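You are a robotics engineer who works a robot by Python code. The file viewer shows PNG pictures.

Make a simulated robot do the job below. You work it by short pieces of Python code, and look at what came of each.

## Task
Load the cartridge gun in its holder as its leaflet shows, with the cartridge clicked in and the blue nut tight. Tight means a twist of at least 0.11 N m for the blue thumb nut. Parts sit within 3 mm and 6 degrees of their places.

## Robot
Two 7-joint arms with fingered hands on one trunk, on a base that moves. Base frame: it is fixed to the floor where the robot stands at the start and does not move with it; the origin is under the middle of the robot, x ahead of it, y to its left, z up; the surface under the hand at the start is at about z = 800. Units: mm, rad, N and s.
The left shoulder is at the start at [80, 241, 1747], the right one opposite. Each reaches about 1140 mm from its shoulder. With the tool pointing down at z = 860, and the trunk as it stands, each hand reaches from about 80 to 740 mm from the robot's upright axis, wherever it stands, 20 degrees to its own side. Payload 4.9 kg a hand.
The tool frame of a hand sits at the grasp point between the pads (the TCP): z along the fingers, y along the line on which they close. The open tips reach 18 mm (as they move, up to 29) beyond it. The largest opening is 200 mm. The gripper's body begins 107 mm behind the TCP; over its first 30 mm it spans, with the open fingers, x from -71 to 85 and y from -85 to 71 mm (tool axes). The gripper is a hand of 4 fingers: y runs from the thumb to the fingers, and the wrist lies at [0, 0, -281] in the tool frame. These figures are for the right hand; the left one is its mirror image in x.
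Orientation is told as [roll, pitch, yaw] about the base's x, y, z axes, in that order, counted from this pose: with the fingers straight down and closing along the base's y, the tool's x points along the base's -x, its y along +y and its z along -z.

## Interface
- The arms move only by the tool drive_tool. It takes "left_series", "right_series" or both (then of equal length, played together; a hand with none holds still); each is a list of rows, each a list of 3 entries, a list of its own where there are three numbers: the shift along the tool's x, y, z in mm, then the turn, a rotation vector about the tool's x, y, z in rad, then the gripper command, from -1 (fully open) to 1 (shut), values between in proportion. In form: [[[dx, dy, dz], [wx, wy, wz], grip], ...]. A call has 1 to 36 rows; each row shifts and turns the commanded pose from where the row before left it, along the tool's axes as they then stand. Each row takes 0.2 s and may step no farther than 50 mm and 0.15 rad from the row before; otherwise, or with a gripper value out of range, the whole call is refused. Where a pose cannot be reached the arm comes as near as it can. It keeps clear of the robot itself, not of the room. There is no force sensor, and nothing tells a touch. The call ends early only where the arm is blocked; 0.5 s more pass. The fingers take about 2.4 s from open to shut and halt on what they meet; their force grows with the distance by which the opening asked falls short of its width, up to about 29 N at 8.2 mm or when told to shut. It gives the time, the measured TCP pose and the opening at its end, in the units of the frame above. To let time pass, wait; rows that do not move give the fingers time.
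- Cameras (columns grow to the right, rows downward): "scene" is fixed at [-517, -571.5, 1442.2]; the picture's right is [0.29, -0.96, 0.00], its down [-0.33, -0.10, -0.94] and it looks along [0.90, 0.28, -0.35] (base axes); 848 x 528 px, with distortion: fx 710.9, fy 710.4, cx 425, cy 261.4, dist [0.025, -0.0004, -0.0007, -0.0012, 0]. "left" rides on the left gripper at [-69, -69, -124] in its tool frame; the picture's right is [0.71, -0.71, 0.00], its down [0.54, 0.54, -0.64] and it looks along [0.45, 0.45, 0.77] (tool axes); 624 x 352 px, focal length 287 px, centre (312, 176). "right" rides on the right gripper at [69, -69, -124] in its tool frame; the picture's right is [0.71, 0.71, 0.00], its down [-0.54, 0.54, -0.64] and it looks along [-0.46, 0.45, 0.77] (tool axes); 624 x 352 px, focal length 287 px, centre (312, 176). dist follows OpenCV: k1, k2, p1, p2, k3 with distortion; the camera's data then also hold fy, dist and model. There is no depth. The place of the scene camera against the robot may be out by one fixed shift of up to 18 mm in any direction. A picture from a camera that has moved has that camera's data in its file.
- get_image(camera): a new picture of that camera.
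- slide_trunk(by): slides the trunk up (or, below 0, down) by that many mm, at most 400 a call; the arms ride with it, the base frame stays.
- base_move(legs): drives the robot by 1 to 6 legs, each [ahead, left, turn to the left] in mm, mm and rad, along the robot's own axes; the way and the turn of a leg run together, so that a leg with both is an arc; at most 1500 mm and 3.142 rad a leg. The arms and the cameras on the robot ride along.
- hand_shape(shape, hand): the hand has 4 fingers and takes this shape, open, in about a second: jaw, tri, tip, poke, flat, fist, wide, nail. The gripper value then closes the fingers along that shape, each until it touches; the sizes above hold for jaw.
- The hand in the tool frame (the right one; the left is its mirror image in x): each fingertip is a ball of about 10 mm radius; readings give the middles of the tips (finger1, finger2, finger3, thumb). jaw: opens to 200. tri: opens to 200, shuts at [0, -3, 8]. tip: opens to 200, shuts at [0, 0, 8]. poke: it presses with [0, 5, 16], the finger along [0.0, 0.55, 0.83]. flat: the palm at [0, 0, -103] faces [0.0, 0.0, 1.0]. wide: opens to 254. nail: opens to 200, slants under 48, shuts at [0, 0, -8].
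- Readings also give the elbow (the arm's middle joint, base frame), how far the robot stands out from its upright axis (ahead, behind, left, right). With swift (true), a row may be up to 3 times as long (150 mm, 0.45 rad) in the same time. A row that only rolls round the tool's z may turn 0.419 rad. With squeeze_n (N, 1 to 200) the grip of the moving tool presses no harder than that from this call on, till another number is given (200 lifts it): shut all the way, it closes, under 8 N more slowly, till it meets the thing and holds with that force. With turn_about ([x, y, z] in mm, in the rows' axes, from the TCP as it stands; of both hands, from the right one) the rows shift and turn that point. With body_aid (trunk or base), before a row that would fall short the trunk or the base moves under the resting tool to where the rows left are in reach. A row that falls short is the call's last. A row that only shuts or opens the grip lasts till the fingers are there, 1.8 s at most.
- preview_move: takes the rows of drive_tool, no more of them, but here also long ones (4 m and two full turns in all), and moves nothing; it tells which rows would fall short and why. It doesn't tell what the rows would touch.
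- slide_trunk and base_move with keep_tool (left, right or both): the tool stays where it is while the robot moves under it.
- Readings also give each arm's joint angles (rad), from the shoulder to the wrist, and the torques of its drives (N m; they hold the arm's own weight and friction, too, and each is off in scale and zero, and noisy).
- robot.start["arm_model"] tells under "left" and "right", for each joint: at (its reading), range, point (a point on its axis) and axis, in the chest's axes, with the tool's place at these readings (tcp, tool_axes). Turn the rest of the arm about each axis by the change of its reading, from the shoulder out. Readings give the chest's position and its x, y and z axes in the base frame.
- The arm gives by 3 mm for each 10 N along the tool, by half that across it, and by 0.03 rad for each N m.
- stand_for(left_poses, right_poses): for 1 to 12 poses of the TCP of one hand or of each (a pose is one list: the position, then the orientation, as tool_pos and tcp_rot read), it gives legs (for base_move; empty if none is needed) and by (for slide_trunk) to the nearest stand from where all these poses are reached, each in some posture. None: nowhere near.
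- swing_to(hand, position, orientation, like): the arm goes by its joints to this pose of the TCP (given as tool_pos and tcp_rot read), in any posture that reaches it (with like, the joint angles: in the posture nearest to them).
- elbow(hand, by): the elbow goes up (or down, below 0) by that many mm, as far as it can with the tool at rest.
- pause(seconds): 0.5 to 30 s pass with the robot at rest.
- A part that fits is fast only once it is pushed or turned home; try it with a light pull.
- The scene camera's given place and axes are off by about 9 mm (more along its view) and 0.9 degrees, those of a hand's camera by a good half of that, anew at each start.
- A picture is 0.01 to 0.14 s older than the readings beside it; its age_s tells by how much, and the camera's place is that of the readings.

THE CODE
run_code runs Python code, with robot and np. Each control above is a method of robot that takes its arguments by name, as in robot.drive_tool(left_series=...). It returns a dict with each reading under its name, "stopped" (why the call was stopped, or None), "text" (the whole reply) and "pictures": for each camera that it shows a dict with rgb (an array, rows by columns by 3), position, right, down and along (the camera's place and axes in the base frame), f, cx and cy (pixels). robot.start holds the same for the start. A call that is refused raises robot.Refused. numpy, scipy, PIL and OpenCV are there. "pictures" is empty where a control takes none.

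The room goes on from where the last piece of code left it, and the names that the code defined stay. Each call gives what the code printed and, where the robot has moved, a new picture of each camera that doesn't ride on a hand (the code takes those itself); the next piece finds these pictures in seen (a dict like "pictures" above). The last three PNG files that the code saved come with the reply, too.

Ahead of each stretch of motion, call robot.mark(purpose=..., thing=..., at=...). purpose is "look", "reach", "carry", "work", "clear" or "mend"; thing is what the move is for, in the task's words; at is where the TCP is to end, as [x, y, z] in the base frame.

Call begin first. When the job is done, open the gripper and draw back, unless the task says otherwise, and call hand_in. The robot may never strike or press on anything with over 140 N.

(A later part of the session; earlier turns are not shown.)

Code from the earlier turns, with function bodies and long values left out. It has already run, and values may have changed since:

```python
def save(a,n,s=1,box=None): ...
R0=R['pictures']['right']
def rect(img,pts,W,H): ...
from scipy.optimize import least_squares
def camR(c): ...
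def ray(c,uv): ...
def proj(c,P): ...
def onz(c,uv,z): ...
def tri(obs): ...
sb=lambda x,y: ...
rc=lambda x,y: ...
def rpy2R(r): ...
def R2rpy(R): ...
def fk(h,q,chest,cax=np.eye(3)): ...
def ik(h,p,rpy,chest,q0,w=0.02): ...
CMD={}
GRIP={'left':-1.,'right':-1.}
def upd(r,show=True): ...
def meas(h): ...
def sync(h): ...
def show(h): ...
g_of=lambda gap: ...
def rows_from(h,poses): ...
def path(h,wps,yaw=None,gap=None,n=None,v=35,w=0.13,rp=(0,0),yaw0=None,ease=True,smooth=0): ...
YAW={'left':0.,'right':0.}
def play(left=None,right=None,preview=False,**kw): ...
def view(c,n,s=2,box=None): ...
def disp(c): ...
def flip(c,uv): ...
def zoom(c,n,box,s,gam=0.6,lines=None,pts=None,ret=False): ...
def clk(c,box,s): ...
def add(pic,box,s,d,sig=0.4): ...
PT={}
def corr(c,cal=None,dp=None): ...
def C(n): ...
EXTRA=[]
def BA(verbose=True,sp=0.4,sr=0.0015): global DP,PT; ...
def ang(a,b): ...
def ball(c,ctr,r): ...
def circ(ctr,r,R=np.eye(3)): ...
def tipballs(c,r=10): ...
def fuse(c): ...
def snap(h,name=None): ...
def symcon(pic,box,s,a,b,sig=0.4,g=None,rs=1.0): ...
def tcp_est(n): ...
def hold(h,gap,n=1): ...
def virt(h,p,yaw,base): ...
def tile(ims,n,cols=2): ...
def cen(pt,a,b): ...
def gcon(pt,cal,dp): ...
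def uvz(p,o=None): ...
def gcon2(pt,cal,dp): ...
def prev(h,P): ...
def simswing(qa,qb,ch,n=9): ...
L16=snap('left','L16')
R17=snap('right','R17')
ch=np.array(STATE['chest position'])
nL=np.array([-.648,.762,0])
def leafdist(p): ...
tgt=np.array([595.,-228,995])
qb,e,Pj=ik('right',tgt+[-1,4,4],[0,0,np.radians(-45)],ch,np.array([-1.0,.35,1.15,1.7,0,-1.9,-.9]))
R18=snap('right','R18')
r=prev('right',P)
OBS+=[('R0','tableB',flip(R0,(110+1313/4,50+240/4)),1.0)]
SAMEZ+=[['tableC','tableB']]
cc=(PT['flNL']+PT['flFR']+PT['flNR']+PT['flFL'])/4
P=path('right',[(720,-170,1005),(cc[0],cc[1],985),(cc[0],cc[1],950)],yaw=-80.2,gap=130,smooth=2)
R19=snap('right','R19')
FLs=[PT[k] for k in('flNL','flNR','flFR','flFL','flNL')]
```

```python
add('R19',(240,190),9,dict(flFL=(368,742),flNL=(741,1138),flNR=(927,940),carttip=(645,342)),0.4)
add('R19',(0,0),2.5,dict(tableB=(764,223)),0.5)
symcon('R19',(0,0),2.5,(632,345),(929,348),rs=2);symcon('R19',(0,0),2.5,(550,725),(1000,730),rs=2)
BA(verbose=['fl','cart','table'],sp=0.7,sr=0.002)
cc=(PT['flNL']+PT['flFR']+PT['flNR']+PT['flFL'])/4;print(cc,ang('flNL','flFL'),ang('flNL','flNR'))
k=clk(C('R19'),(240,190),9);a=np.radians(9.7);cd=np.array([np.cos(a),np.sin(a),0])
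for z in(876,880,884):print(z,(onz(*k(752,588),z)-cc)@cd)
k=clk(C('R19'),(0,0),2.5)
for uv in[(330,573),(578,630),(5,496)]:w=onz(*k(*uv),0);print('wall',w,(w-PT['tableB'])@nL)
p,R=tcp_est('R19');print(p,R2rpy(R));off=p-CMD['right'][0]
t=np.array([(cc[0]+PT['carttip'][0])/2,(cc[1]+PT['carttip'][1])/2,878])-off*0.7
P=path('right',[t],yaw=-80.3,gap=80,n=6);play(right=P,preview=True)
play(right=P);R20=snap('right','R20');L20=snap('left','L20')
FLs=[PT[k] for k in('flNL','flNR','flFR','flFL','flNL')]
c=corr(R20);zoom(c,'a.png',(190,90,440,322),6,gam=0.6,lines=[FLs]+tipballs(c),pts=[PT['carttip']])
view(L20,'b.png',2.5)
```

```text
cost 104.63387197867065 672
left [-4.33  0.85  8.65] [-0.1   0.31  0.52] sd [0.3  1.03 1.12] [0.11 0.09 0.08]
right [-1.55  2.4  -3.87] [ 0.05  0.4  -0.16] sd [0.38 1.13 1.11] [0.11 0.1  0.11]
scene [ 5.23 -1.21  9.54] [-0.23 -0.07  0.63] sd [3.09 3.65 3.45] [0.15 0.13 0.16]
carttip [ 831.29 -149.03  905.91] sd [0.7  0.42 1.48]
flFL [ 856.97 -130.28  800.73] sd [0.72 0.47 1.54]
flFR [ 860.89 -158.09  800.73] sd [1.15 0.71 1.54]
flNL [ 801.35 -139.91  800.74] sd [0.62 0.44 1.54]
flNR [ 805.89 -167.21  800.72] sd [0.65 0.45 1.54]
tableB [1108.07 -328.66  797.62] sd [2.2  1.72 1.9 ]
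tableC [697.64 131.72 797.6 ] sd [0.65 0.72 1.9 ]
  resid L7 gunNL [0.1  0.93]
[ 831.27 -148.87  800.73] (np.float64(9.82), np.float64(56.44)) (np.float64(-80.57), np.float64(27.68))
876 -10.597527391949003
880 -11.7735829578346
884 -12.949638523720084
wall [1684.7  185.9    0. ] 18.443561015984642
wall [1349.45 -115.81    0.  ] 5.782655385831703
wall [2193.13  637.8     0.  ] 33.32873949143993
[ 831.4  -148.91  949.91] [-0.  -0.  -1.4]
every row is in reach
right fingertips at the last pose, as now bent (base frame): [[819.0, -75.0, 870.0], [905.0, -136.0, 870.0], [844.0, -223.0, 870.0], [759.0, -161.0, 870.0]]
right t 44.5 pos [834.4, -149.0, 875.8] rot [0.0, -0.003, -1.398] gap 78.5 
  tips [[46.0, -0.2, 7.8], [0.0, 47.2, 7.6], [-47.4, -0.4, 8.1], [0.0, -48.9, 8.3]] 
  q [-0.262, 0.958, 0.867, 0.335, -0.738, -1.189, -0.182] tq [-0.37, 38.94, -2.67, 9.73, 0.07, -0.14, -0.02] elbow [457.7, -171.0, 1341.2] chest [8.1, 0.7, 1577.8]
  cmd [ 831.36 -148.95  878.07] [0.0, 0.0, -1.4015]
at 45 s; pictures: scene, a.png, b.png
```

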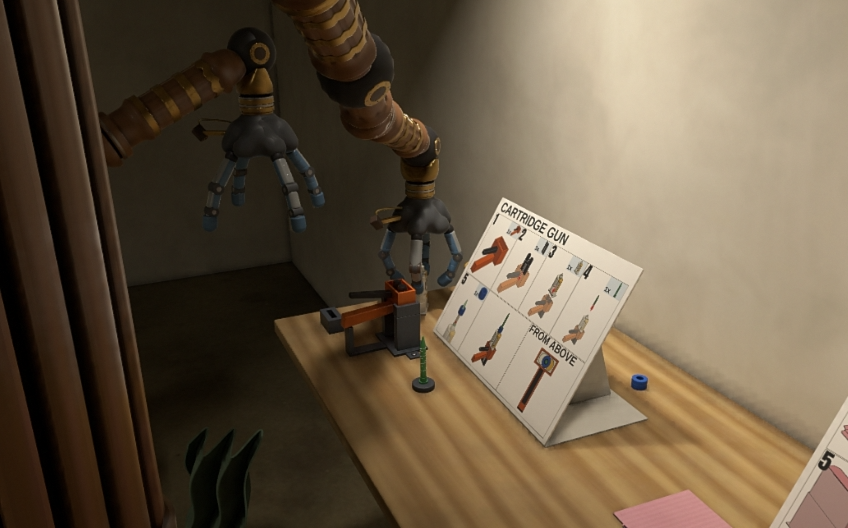

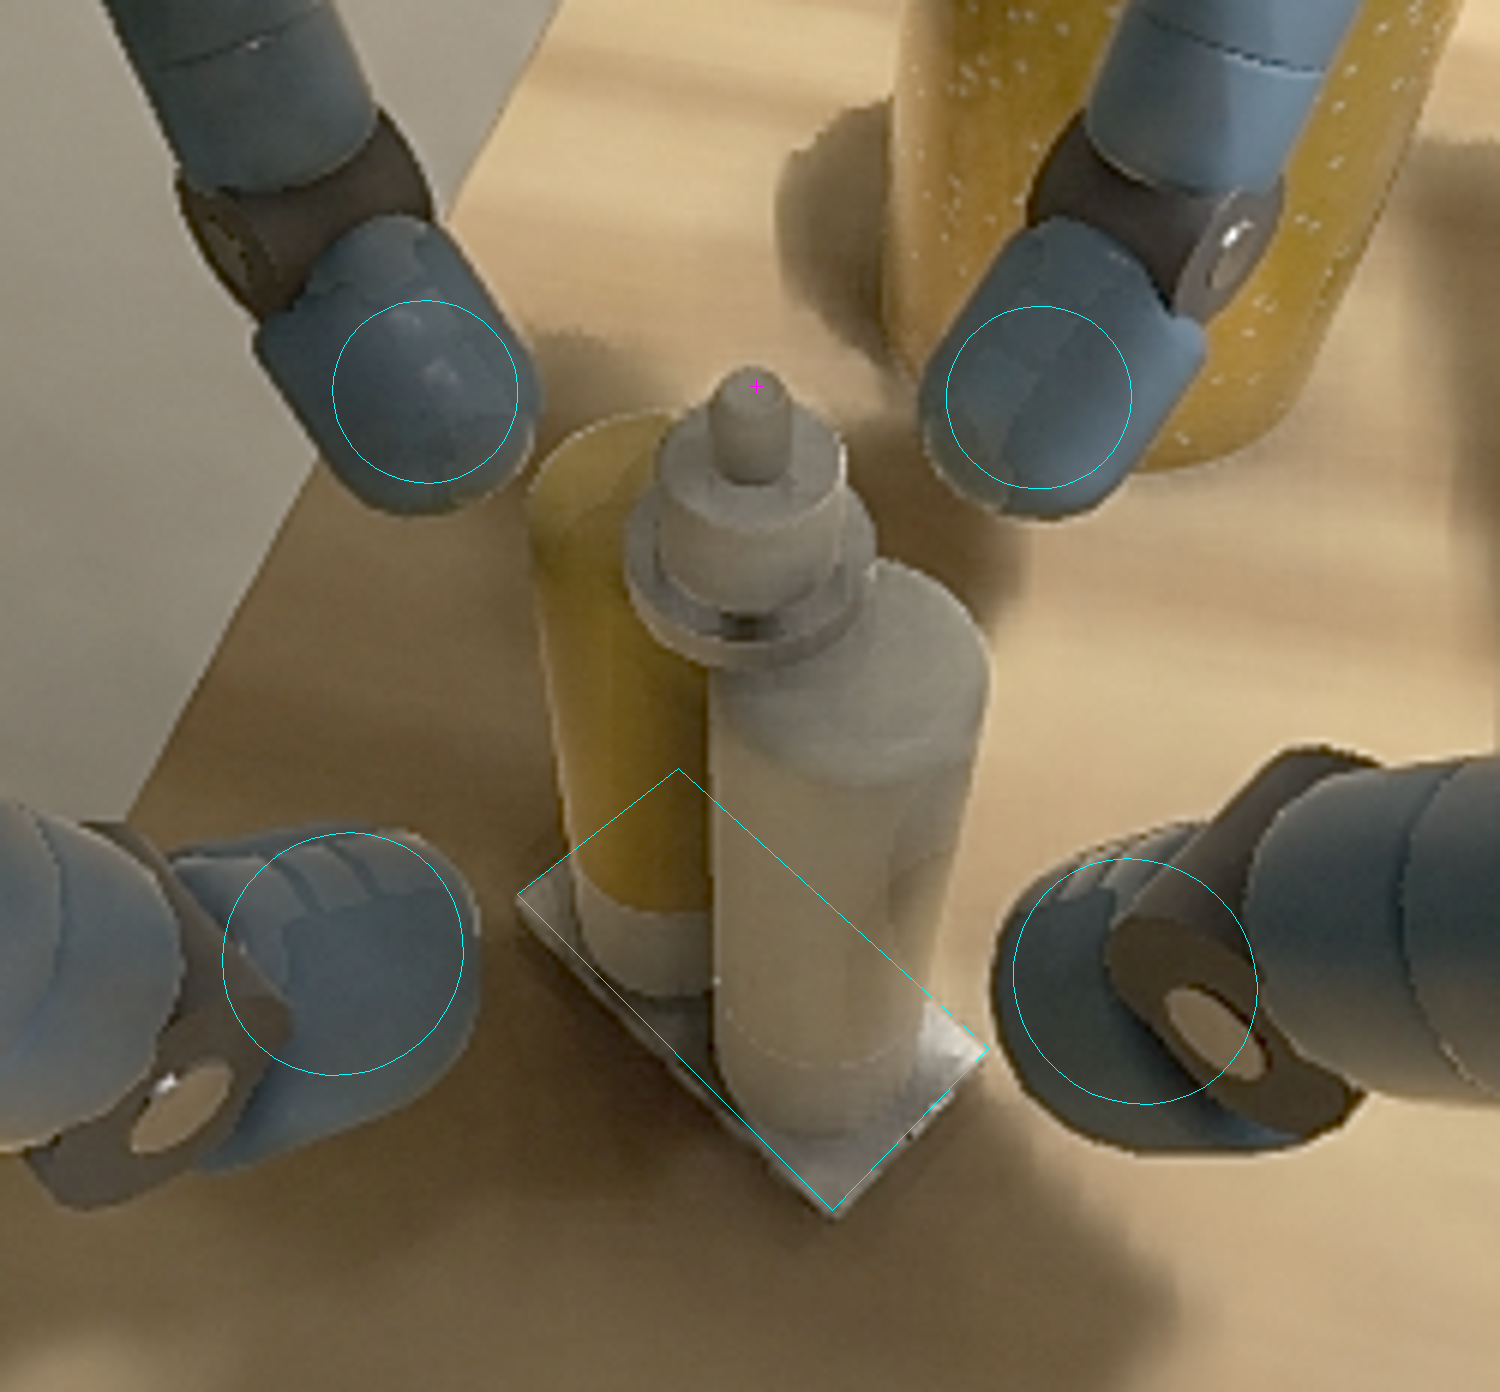

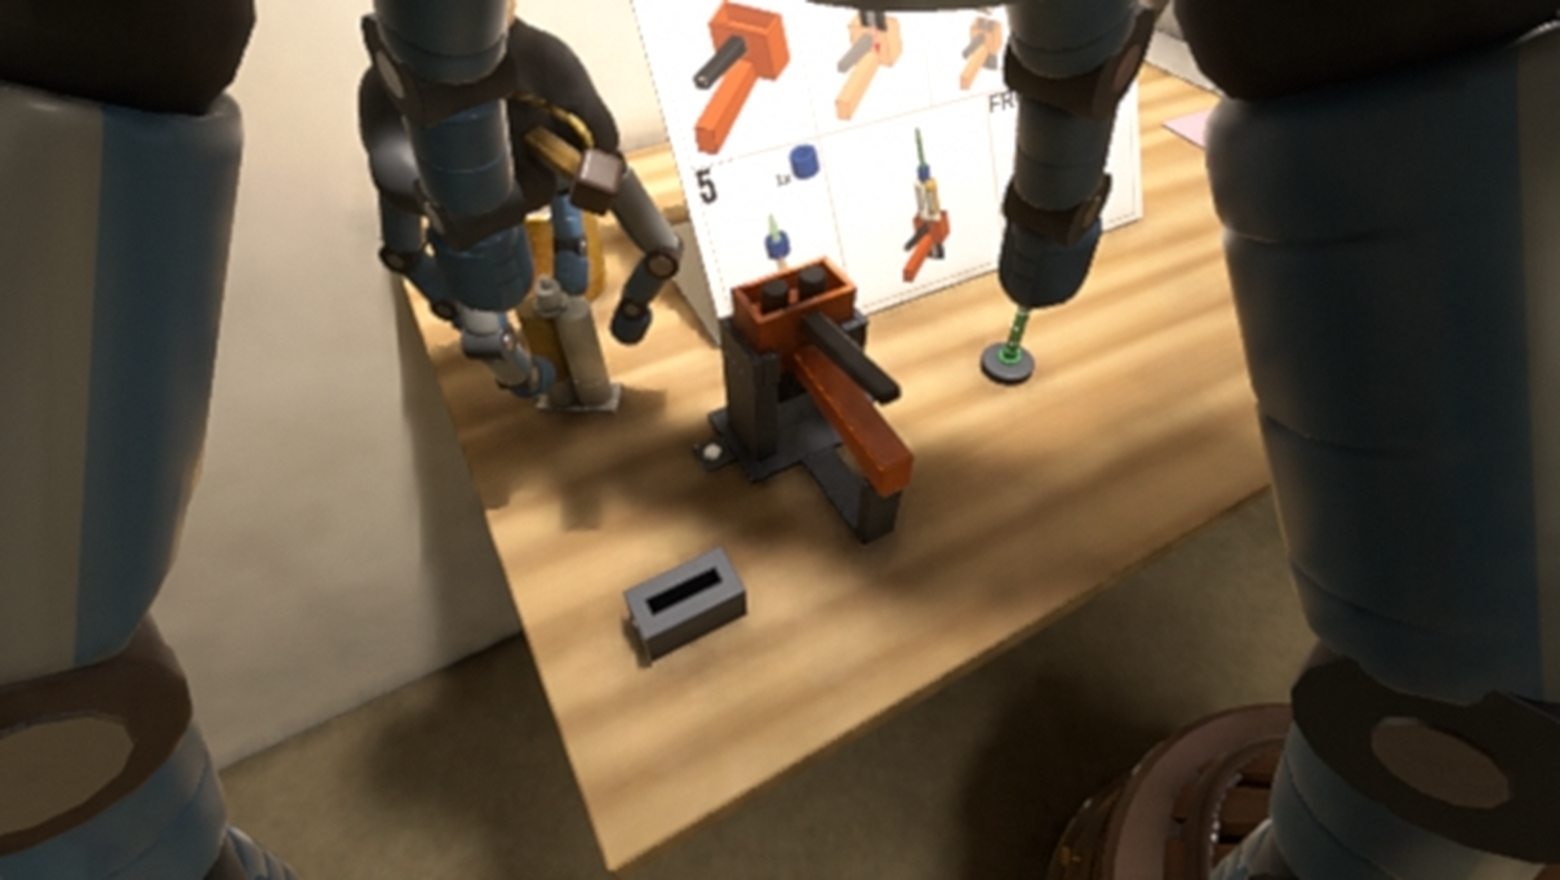

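```python
add('R20',(190,90),6,dict(flFL=(516,895),flNL=(832,1203),flNR=(990,1048),carttip=(751,386)),0.4)
BA(verbose=['fl','cart'],sp=0.7,sr=0.002)
cc=(PT['flNL']+PT['flFR']+PT['flNR']+PT['flFL'])/4
p,R=tcp_est('R20');d=(cc+PT['carttip'])/2-p;d[2]=0;print(p,R2rpy(R),d)
t=CMD['right'][0]+d+[0,0,1.5]
P=[(t,CMD['right'][1],g_of(66)),(t,CMD['right'][1],g_of(62))]
play(right=P);R21=snap('right','R21')
c=corr(R21);zoom(c,'a.png',(190,90,440,322),6,gam=0.6,lines=[FLs],pts=[PT['carttip']])
```

```text
cost 106.61454706176497 686
left [-4.33  0.85  8.72] [-0.09  0.3   0.51] sd [0.3  1.   1.09] [0.11 0.09 0.08]
right [-1.6   2.36 -3.95] [ 0.06  0.41 -0.14] sd [0.37 1.04 1.08] [0.1 0.1 0.1]
scene [ 5.3  -1.43  9.33] [-0.25 -0.07  0.64] sd [3.06 3.6  3.38] [0.14 0.13 0.16]
carttip [ 831.48 -148.98  905.7 ] sd [0.65 0.4  1.41]
flFL [ 856.93 -130.18  800.59] sd [0.66 0.42 1.48]
flFR [ 860.92 -158.13  800.58] sd [1.11 0.7  1.48]
flNL [ 801.53 -140.02  800.59] sd [0.57 0.4  1.47]
flNR [ 805.78 -167.25  800.58] sd [0.58 0.41 1.47]
  resid L7 gunNL [0.11 0.92]
[ 834.22 -148.3   876.13] [-0.  -0.  -1.4] [-2.84 -0.63  0.  ]
right t 46.2 pos [829.9, -151.4, 877.2] rot [0.0, -0.003, -1.398] gap 62.3 
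  tips [[40.5, 0.0, 8.1], [0.1, 41.0, 8.3], [-40.3, -0.5, 8.1], [-0.4, -40.6, 7.9]] 
  q [-0.312, 0.922, 0.887, 0.45, -0.712, -1.234, -0.223] tq [0.02, 38.01, -3.82, 10.02, 0.03, -0.18, 0.0] elbow [447.3, -158.0, 1329.6] chest [8.2, 0.5, 1577.8]
  cmd [ 828.52 -149.58  879.57] [0.0, 0.0, -1.4015]
at 46 s; pictures: scene, a.png
```

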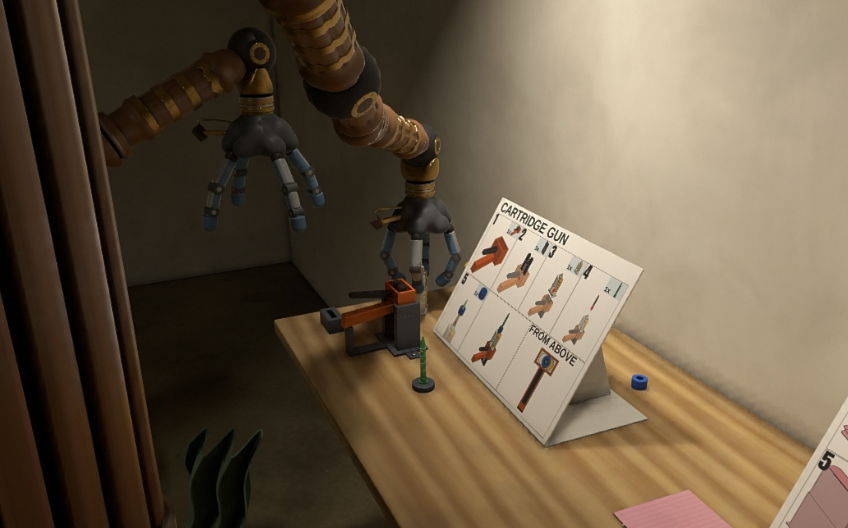

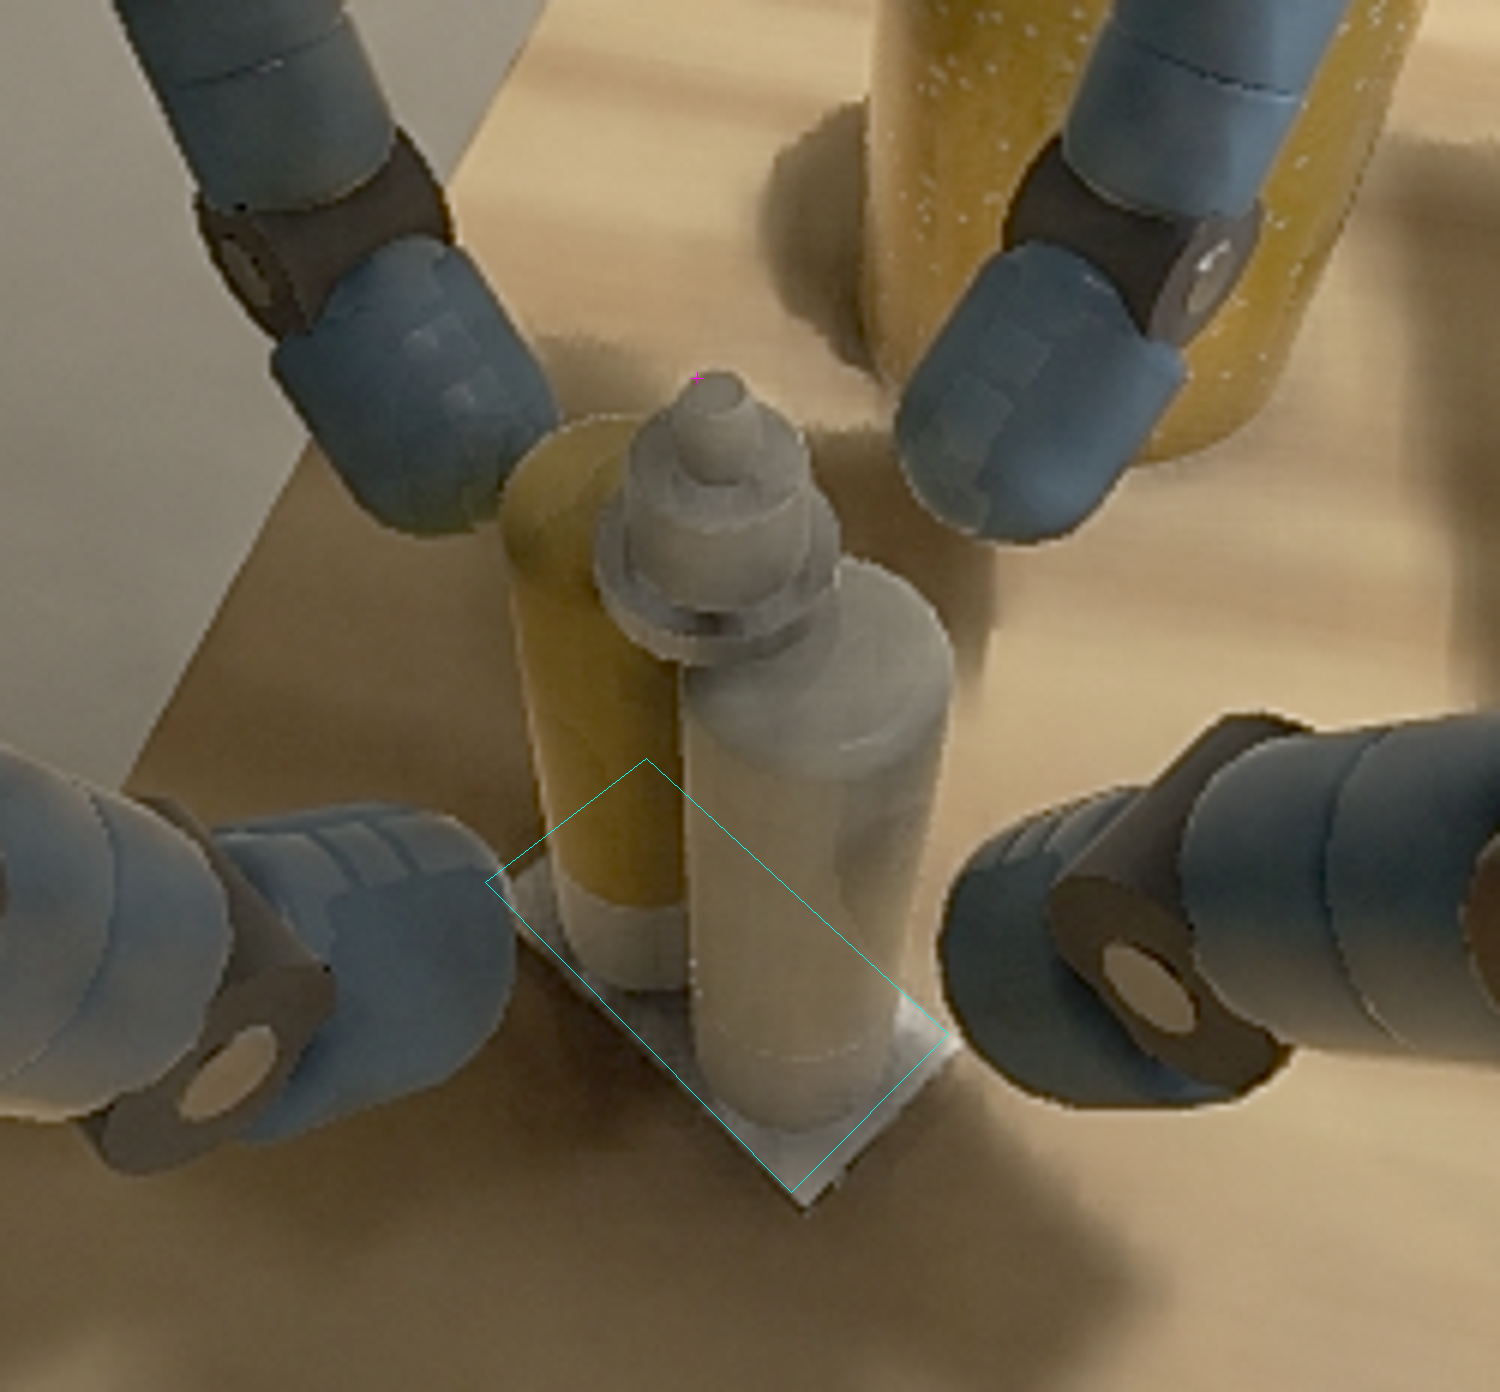

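```python
add('R21',(190,90),6,dict(flNL=(805,1200),flNR=(960,1045),carttip=(716,390)),0.4)
symcon('R21',(190,90),6,(560,425),(895,437),rs=2);symcon('R21',(190,90),6,(517,950),(938,950),rs=2)
BA(verbose=['fl','cart'],sp=0.8,sr=0.002)
cc=(PT['flNL']+PT['flFR']+PT['flNR']+PT['flFL'])/4
p,R=tcp_est('R21');d=(cc+PT['carttip'])/2-p;d[2]=0;print(p,R2rpy(R),d)
t=CMD['right'][0]+0.7*d
P=[(t,CMD['right'][1],GRIP['right']),(t,CMD['right'][1],1.)]
play(right=P,squeeze_n=25);R22=snap('right','R22');L22=snap('left','L22')
c=corr(R22);zoom(c,'a.png',(190,90,440,322),6,gam=0.6,lines=[FLs],pts=[PT['carttip']])
```

```text
cost 108.07660413899953 702
left [-4.29  1.01  8.61] [-0.08  0.29  0.52] sd [0.3  1.02 1.1 ] [0.11 0.09 0.08]
right [-1.54  2.71 -4.09] [ 0.08  0.39 -0.13] sd [0.36 1.05 1.08] [0.09 0.1  0.1 ]
scene [ 4.94 -1.94  9.33] [-0.26 -0.05  0.65] sd [3.07 3.62 3.43] [0.14 0.13 0.16]
carttip [ 831.34 -149.11  905.94] sd [0.67 0.4  1.42]
flFL [ 856.81 -130.27  800.8 ] sd [0.68 0.42 1.48]
flFR [ 860.75 -158.23  800.8 ] sd [1.12 0.7  1.48]
flNL [ 801.42 -140.15  800.81] sd [0.58 0.4  1.48]
flNR [ 805.64 -167.29  800.79] sd [0.59 0.41 1.48]
  resid L7 gunNL [0.1  0.91]
[ 831.25 -150.1   877.83] [-0.  -0.  -1.4] [-0.    1.05  0.  ]
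right t 47.7 pos [831.0, -149.4, 878.1] rot [0.0, -0.003, -1.398] gap 39.6 
  tips [[21.6, 0.7, 8.8], [-0.4, 33.5, 8.4], [-22.6, 0.0, 9.0], [0.3, -35.6, 8.9]] 
  q [-0.305, 0.927, 0.883, 0.431, -0.717, -1.227, -0.216] tq [-0.06, 38.4, -3.65, 9.84, 0.03, -0.18, 0.0] elbow [446.1, -158.2, 1327.7] chest [8.2, 0.5, 1577.8]
  cmd [ 828.52 -148.85  879.57] [0.0, 0.0, -1.4015]
at 48 s; pictures: scene, a.png
```

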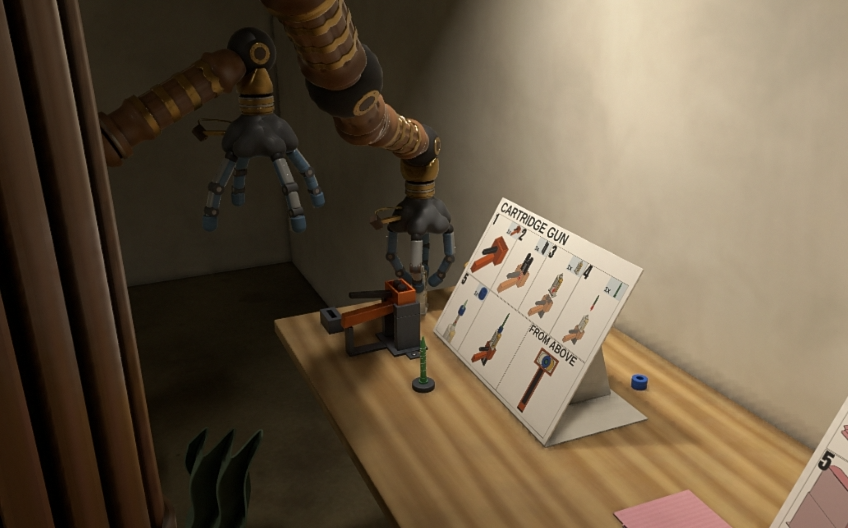

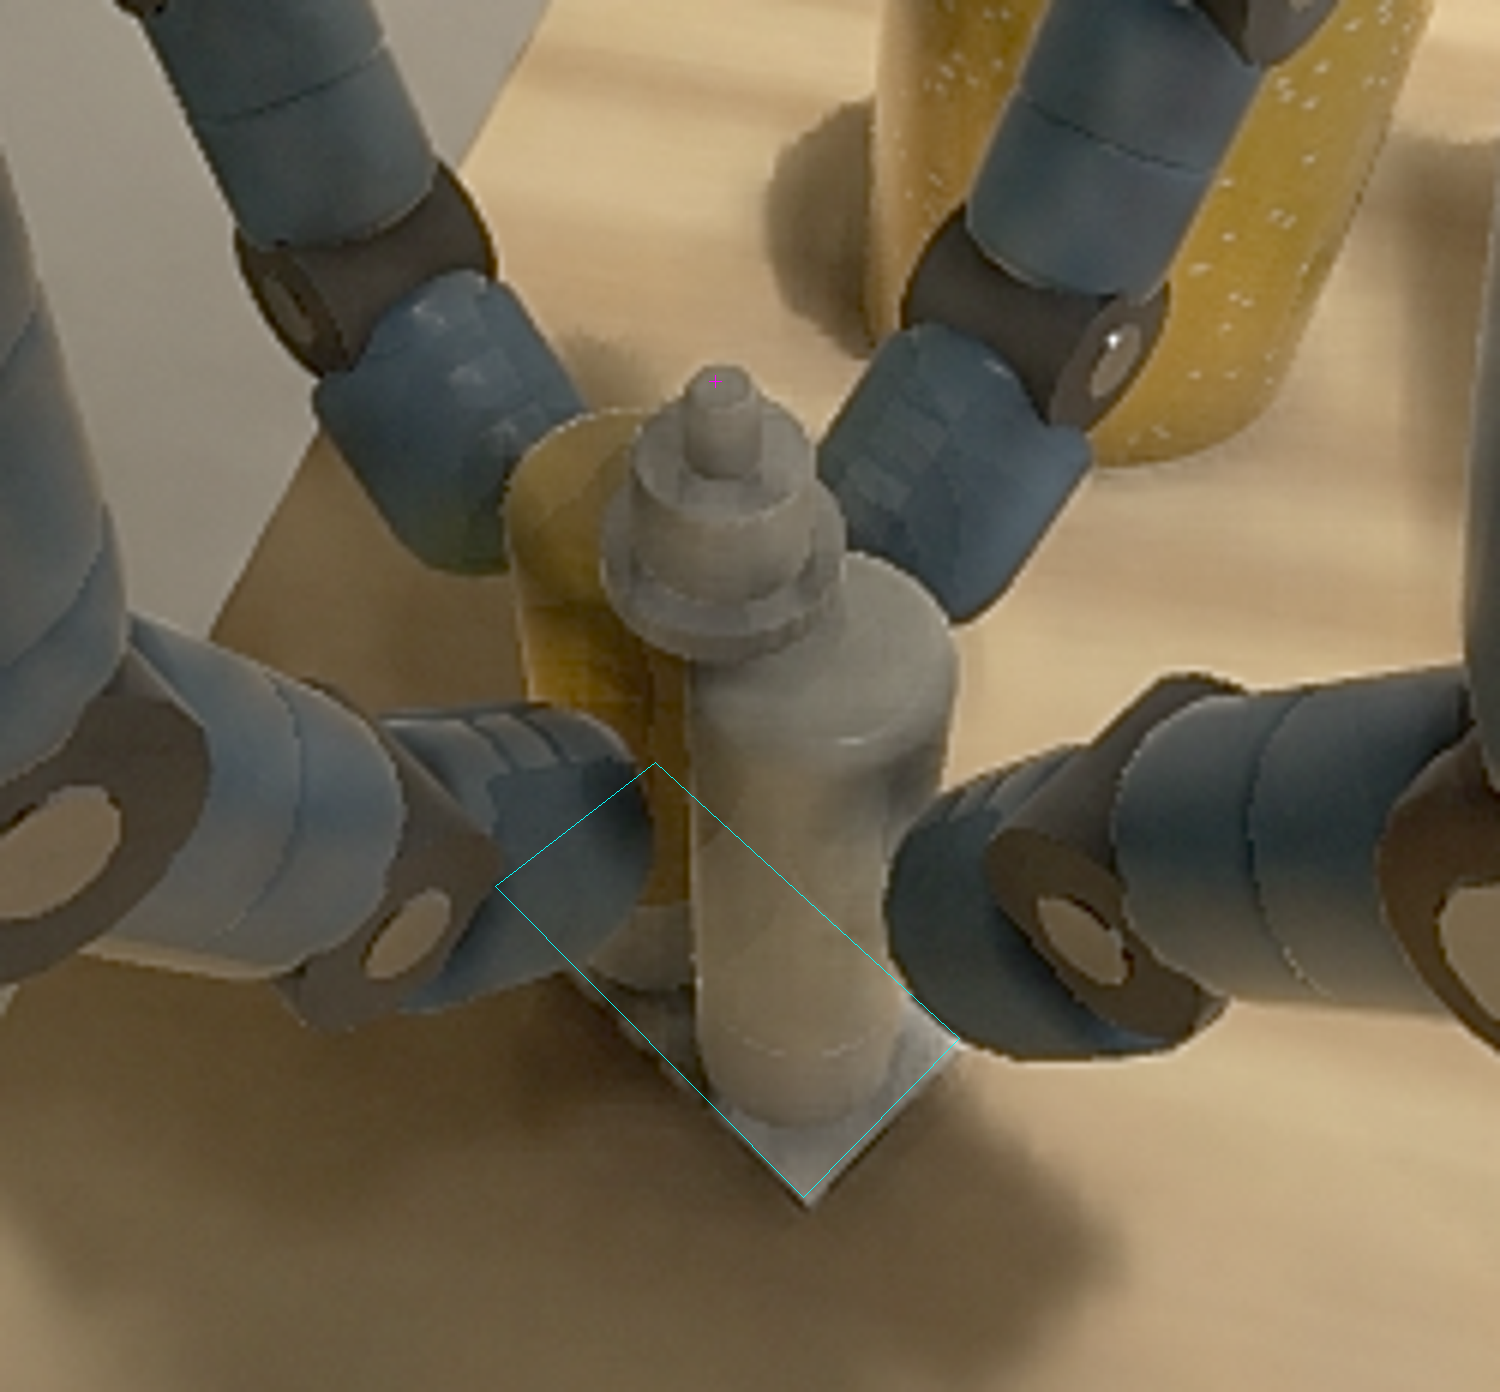

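```python
add('R22',(190,90),6,dict(flNL=(808,1197),flNR=(963,1042),carttip=(720,385)),0.45)
BA(verbose=['fl','cart','in','hd'],sp=0.8,sr=0.002)
def rectfit(pts,sg):
    # pts: corners, sg: their signs (u,v) -> centre, yaw, L, W
    P=np.array(pts)[:,:2];sg=np.array(sg)
    def f(x):
        u=np.array([np.cos(x[2]),np.sin(x[2])]);v=np.array([-u[1],u[0]])
        return (x[:2]+np.outer(sg[:,0],u)*x[3]/2+np.outer(sg[:,1],v)*x[4]/2-P).ravel()
    x=least_squares(f,np.r_[P.mean(0),0.4,56,28]).x;return x
fl=rectfit([PT[k] for k in('flNL','flNR','flFL')],[(-1,1),(-1,-1),(1,1)]);print('flange',fl,np.degrees(fl[2]))
gi=rectfit([PT[k] for k in('inNL','inNR','inFL','inFR')],[(-1,1),(-1,-1),(1,1),(1,-1)]);print('recess',gi,np.degrees(gi[2]))
p22,R22_=tcp_est('R22');ztab=(PT['tableB'][2]+PT['tableC'][2])/2
flc=np.array([fl[0],fl[1],PT['flNL'][2]]);flt=R22_.T@(flc-p22);print('flange top centre in tool',flt,ztab,R2rpy(R22_),R2rpy(CMD['right'][1]))
robot.mark(purpose='carry',thing='cartridge',at=[674,-157,982])
yawT=-80.3+(np.degrees(gi[2])-180-np.degrees(fl[2]));print(yawT)
Rt=rpy2R([0,0,np.radians(yawT)]);t=np.array([gi[0],gi[1],932.5])-Rt@flt;print(t)
p0=CMD['right'][0]
P=path('right',[p0+[0,0,70],(800,-150,1030),(t[0]+20,t[1],1030),t],yaw=yawT,smooth=2)
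print(len(P));r=play(right=P,preview=True);assert r['text'].startswith('every row')
play(right=P);R23=snap('right','R23');L23=snap('left','L23');S23=snap('scene','S23')
IN=[PT[k] for k in('inNL','inNR','inFR','inFL','inNL')]
zoom(corr(R23),'a.png',(240,140,390,330),8,gam=0.6,lines=[IN])
zoom(corr(L23),'b.png',(275,40,360,160),12,gam=0.7)
zoom(S23,'c.png',(370,220,435,320),12,gam=0.6)
```

```text
cost 108.24070639342142 714
left [-4.29  0.99  8.62] [-0.07  0.29  0.52] sd [0.3  1.01 1.1 ] [0.11 0.09 0.08]
right [-1.53  2.76 -4.09] [ 0.09  0.39 -0.13] sd [0.36 1.03 1.07] [0.09 0.1  0.1 ]
scene [ 4.85 -2.    9.34] [-0.26 -0.05  0.65] sd [3.06 3.6  3.41] [0.14 0.13 0.16]
carttip [ 831.28 -149.14  905.92] sd [0.65 0.39 1.41]
flFL [ 856.75 -130.29  800.78] sd [0.65 0.41 1.47]
flFR [ 860.69 -158.26  800.78] sd [1.1  0.69 1.47]
flNL [ 801.36 -140.18  800.79] sd [0.56 0.38 1.46]
flNR [ 805.59 -167.29  800.78] sd [0.56 0.4  1.46]
hdF [ 683.29 -148.87  922.68] sd [0.76 0.34 1.49]
hdN [ 664.64 -166.19  922.64] sd [0.71 0.32 1.5 ]
inFL [ 685.25 -127.75  917.66] sd [0.49 0.3  1.37]
inFR [ 704.56 -149.36  917.67] sd [0.56 0.32 1.37]
inNL [ 642.74 -165.85  917.71] sd [0.47 0.29 1.37]
inNR [ 662.03 -187.57  917.71] sd [0.48 0.3  1.37]
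  resid L7 gunNL [0.1  0.91]
flange [ 831.3  -148.83    0.17   56.51   27.55] 9.880506698551915
recess [ 673.64 -157.63    0.73   57.13   29.01] 41.86424817076978
flange top centre in tool [ 1.02  0.33 76.68] 797.6302644137922 [-0.  -0.  -1.4] [ 0.   0.  -1.4]
-228.31625852778217
[ 673.21 -156.65 1009.18]
26
every row is in reach
right fingertips at the last pose, as now bent (base frame): [[688.0, -173.0, 1000.0], [649.0, -178.0, 1001.0], [659.0, -140.0, 1000.0], [699.0, -133.0, 1000.0]]
right t 53.5 pos [672.4, -156.4, 1009.2] rot [0.002, -0.003, 2.295] gap 35.7 
  tips [[13.9, 0.8, 8.0], [0.5, 31.3, 7.3], [-13.8, 0.3, 8.1], [-0.6, -30.9, 7.0]] 
  q [-1.016, 0.901, 1.538, 1.604, -0.899, -1.616, 1.855] tq [0.4, 27.74, -12.22, 9.21, -0.02, -0.16, -0.01] elbow [297.6, 33.6, 1297.8] chest [7.5, 1.1, 1576.0]
  cmd [ 673.21 -156.65 1009.18] [0.0, 0.0, 2.2983]
at 53 s; pictures: scene, a.png, b.png, c.png
```

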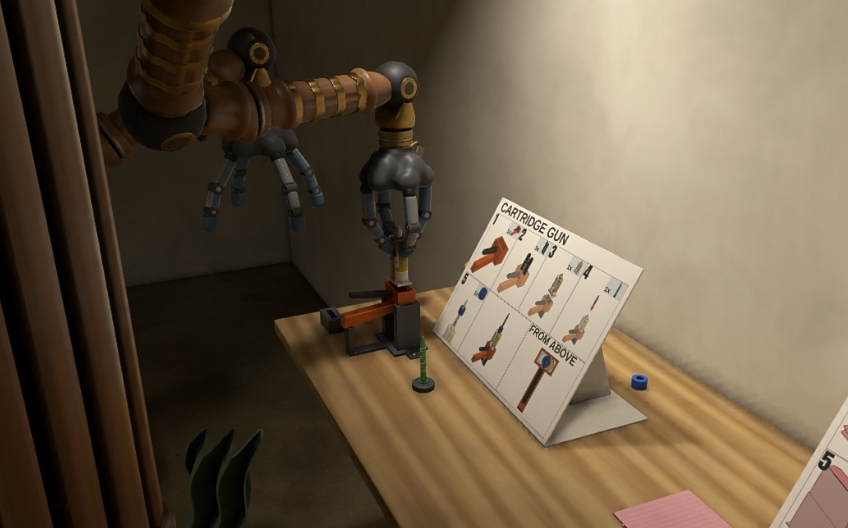

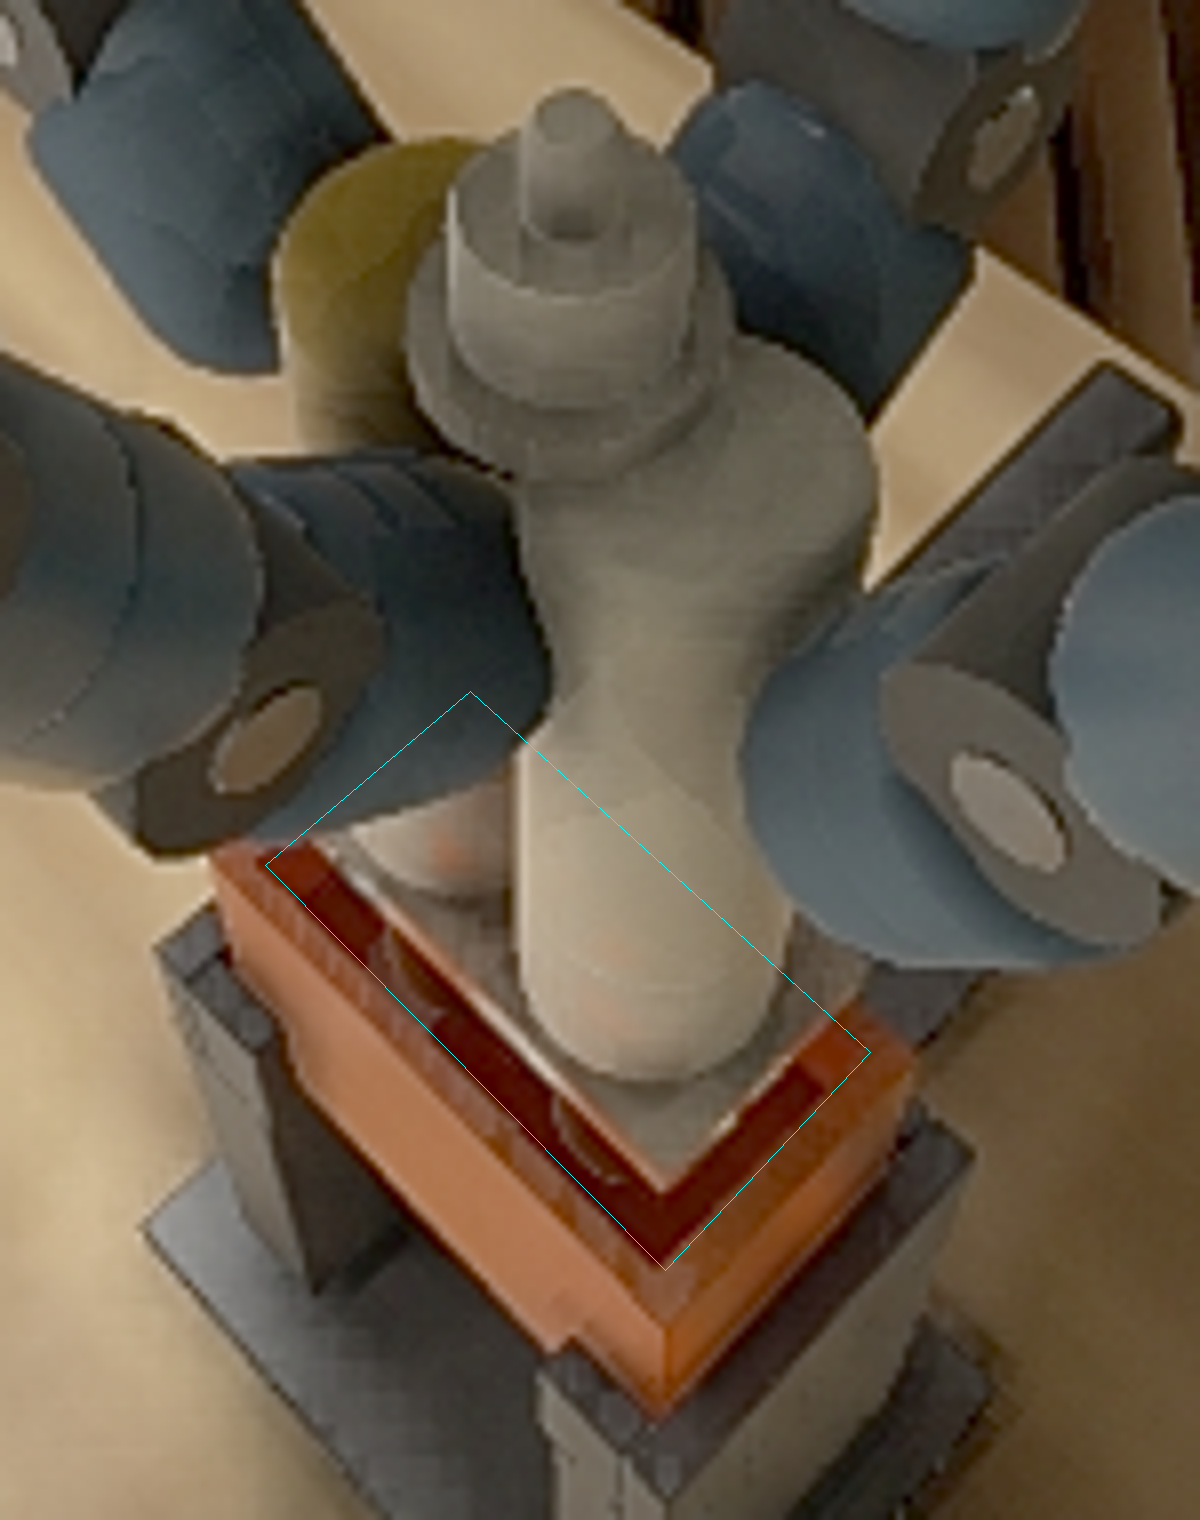

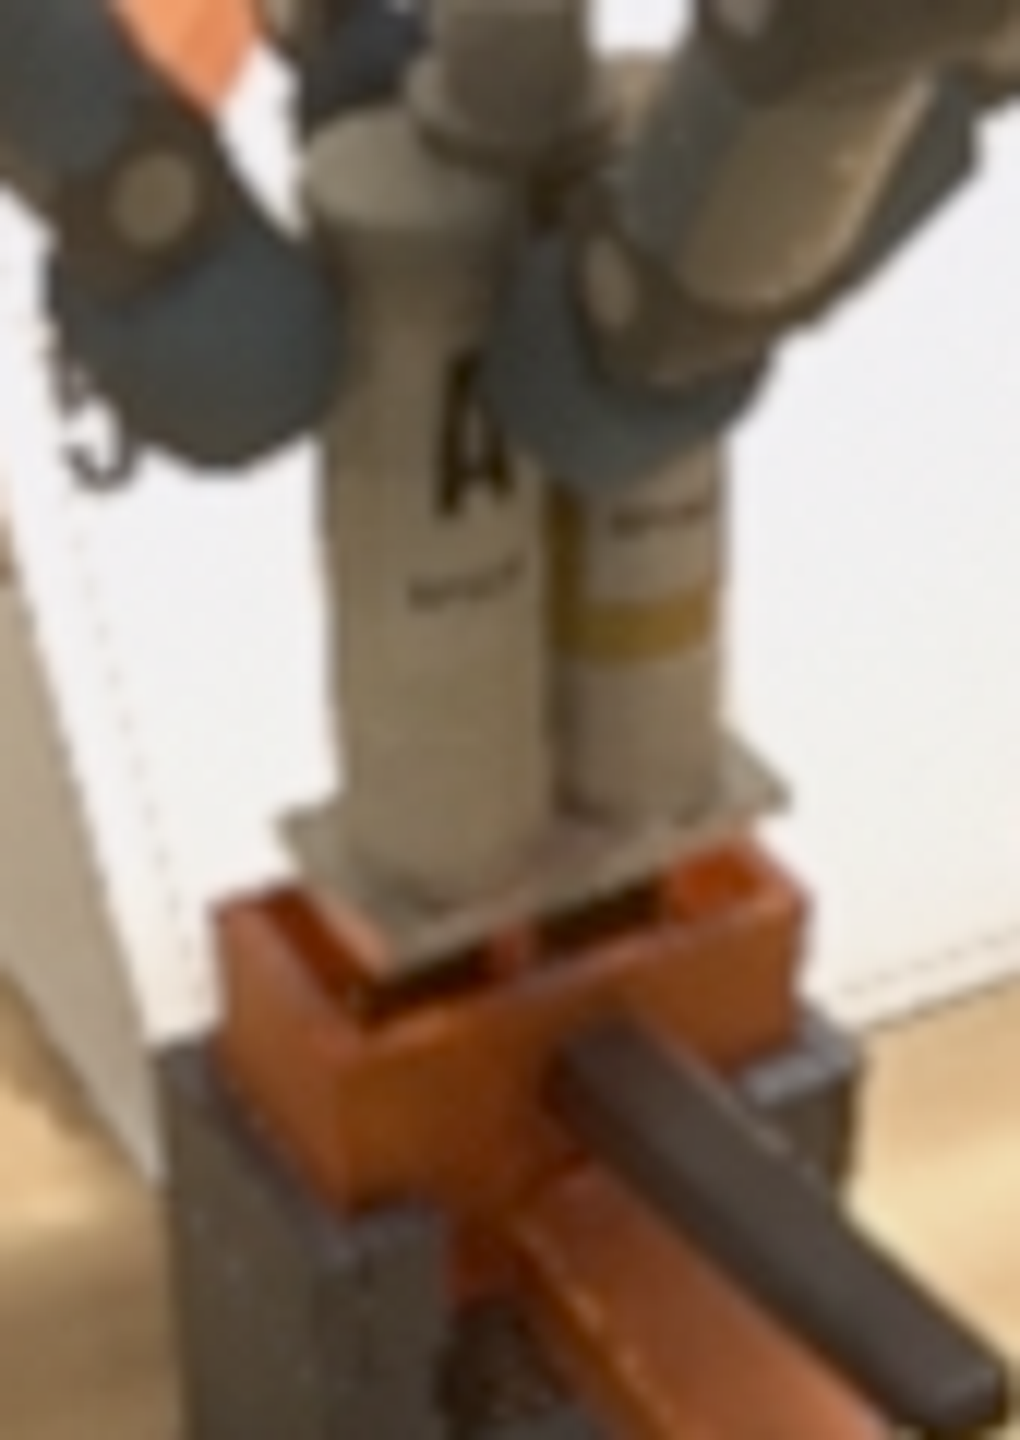

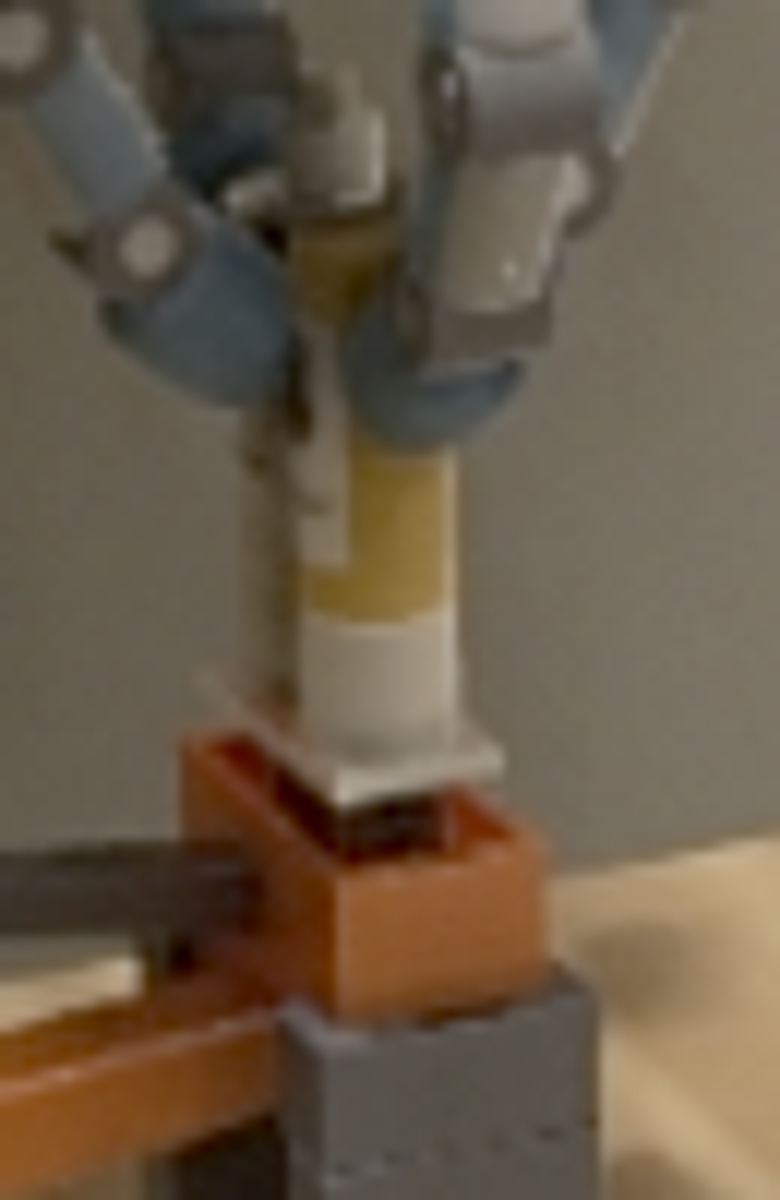

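```python
zoom(corr(R23),'a.png',(260,235,365,320),14,gam=0.6)
zoom(corr(L23),'b.png',(288,92,348,140),24,gam=0.7)
zoom(S23,'c.png',(380,268,422,302),30,gam=0.6)
```

```text
at 53 s; pictures: a.png, b.png, c.png
```

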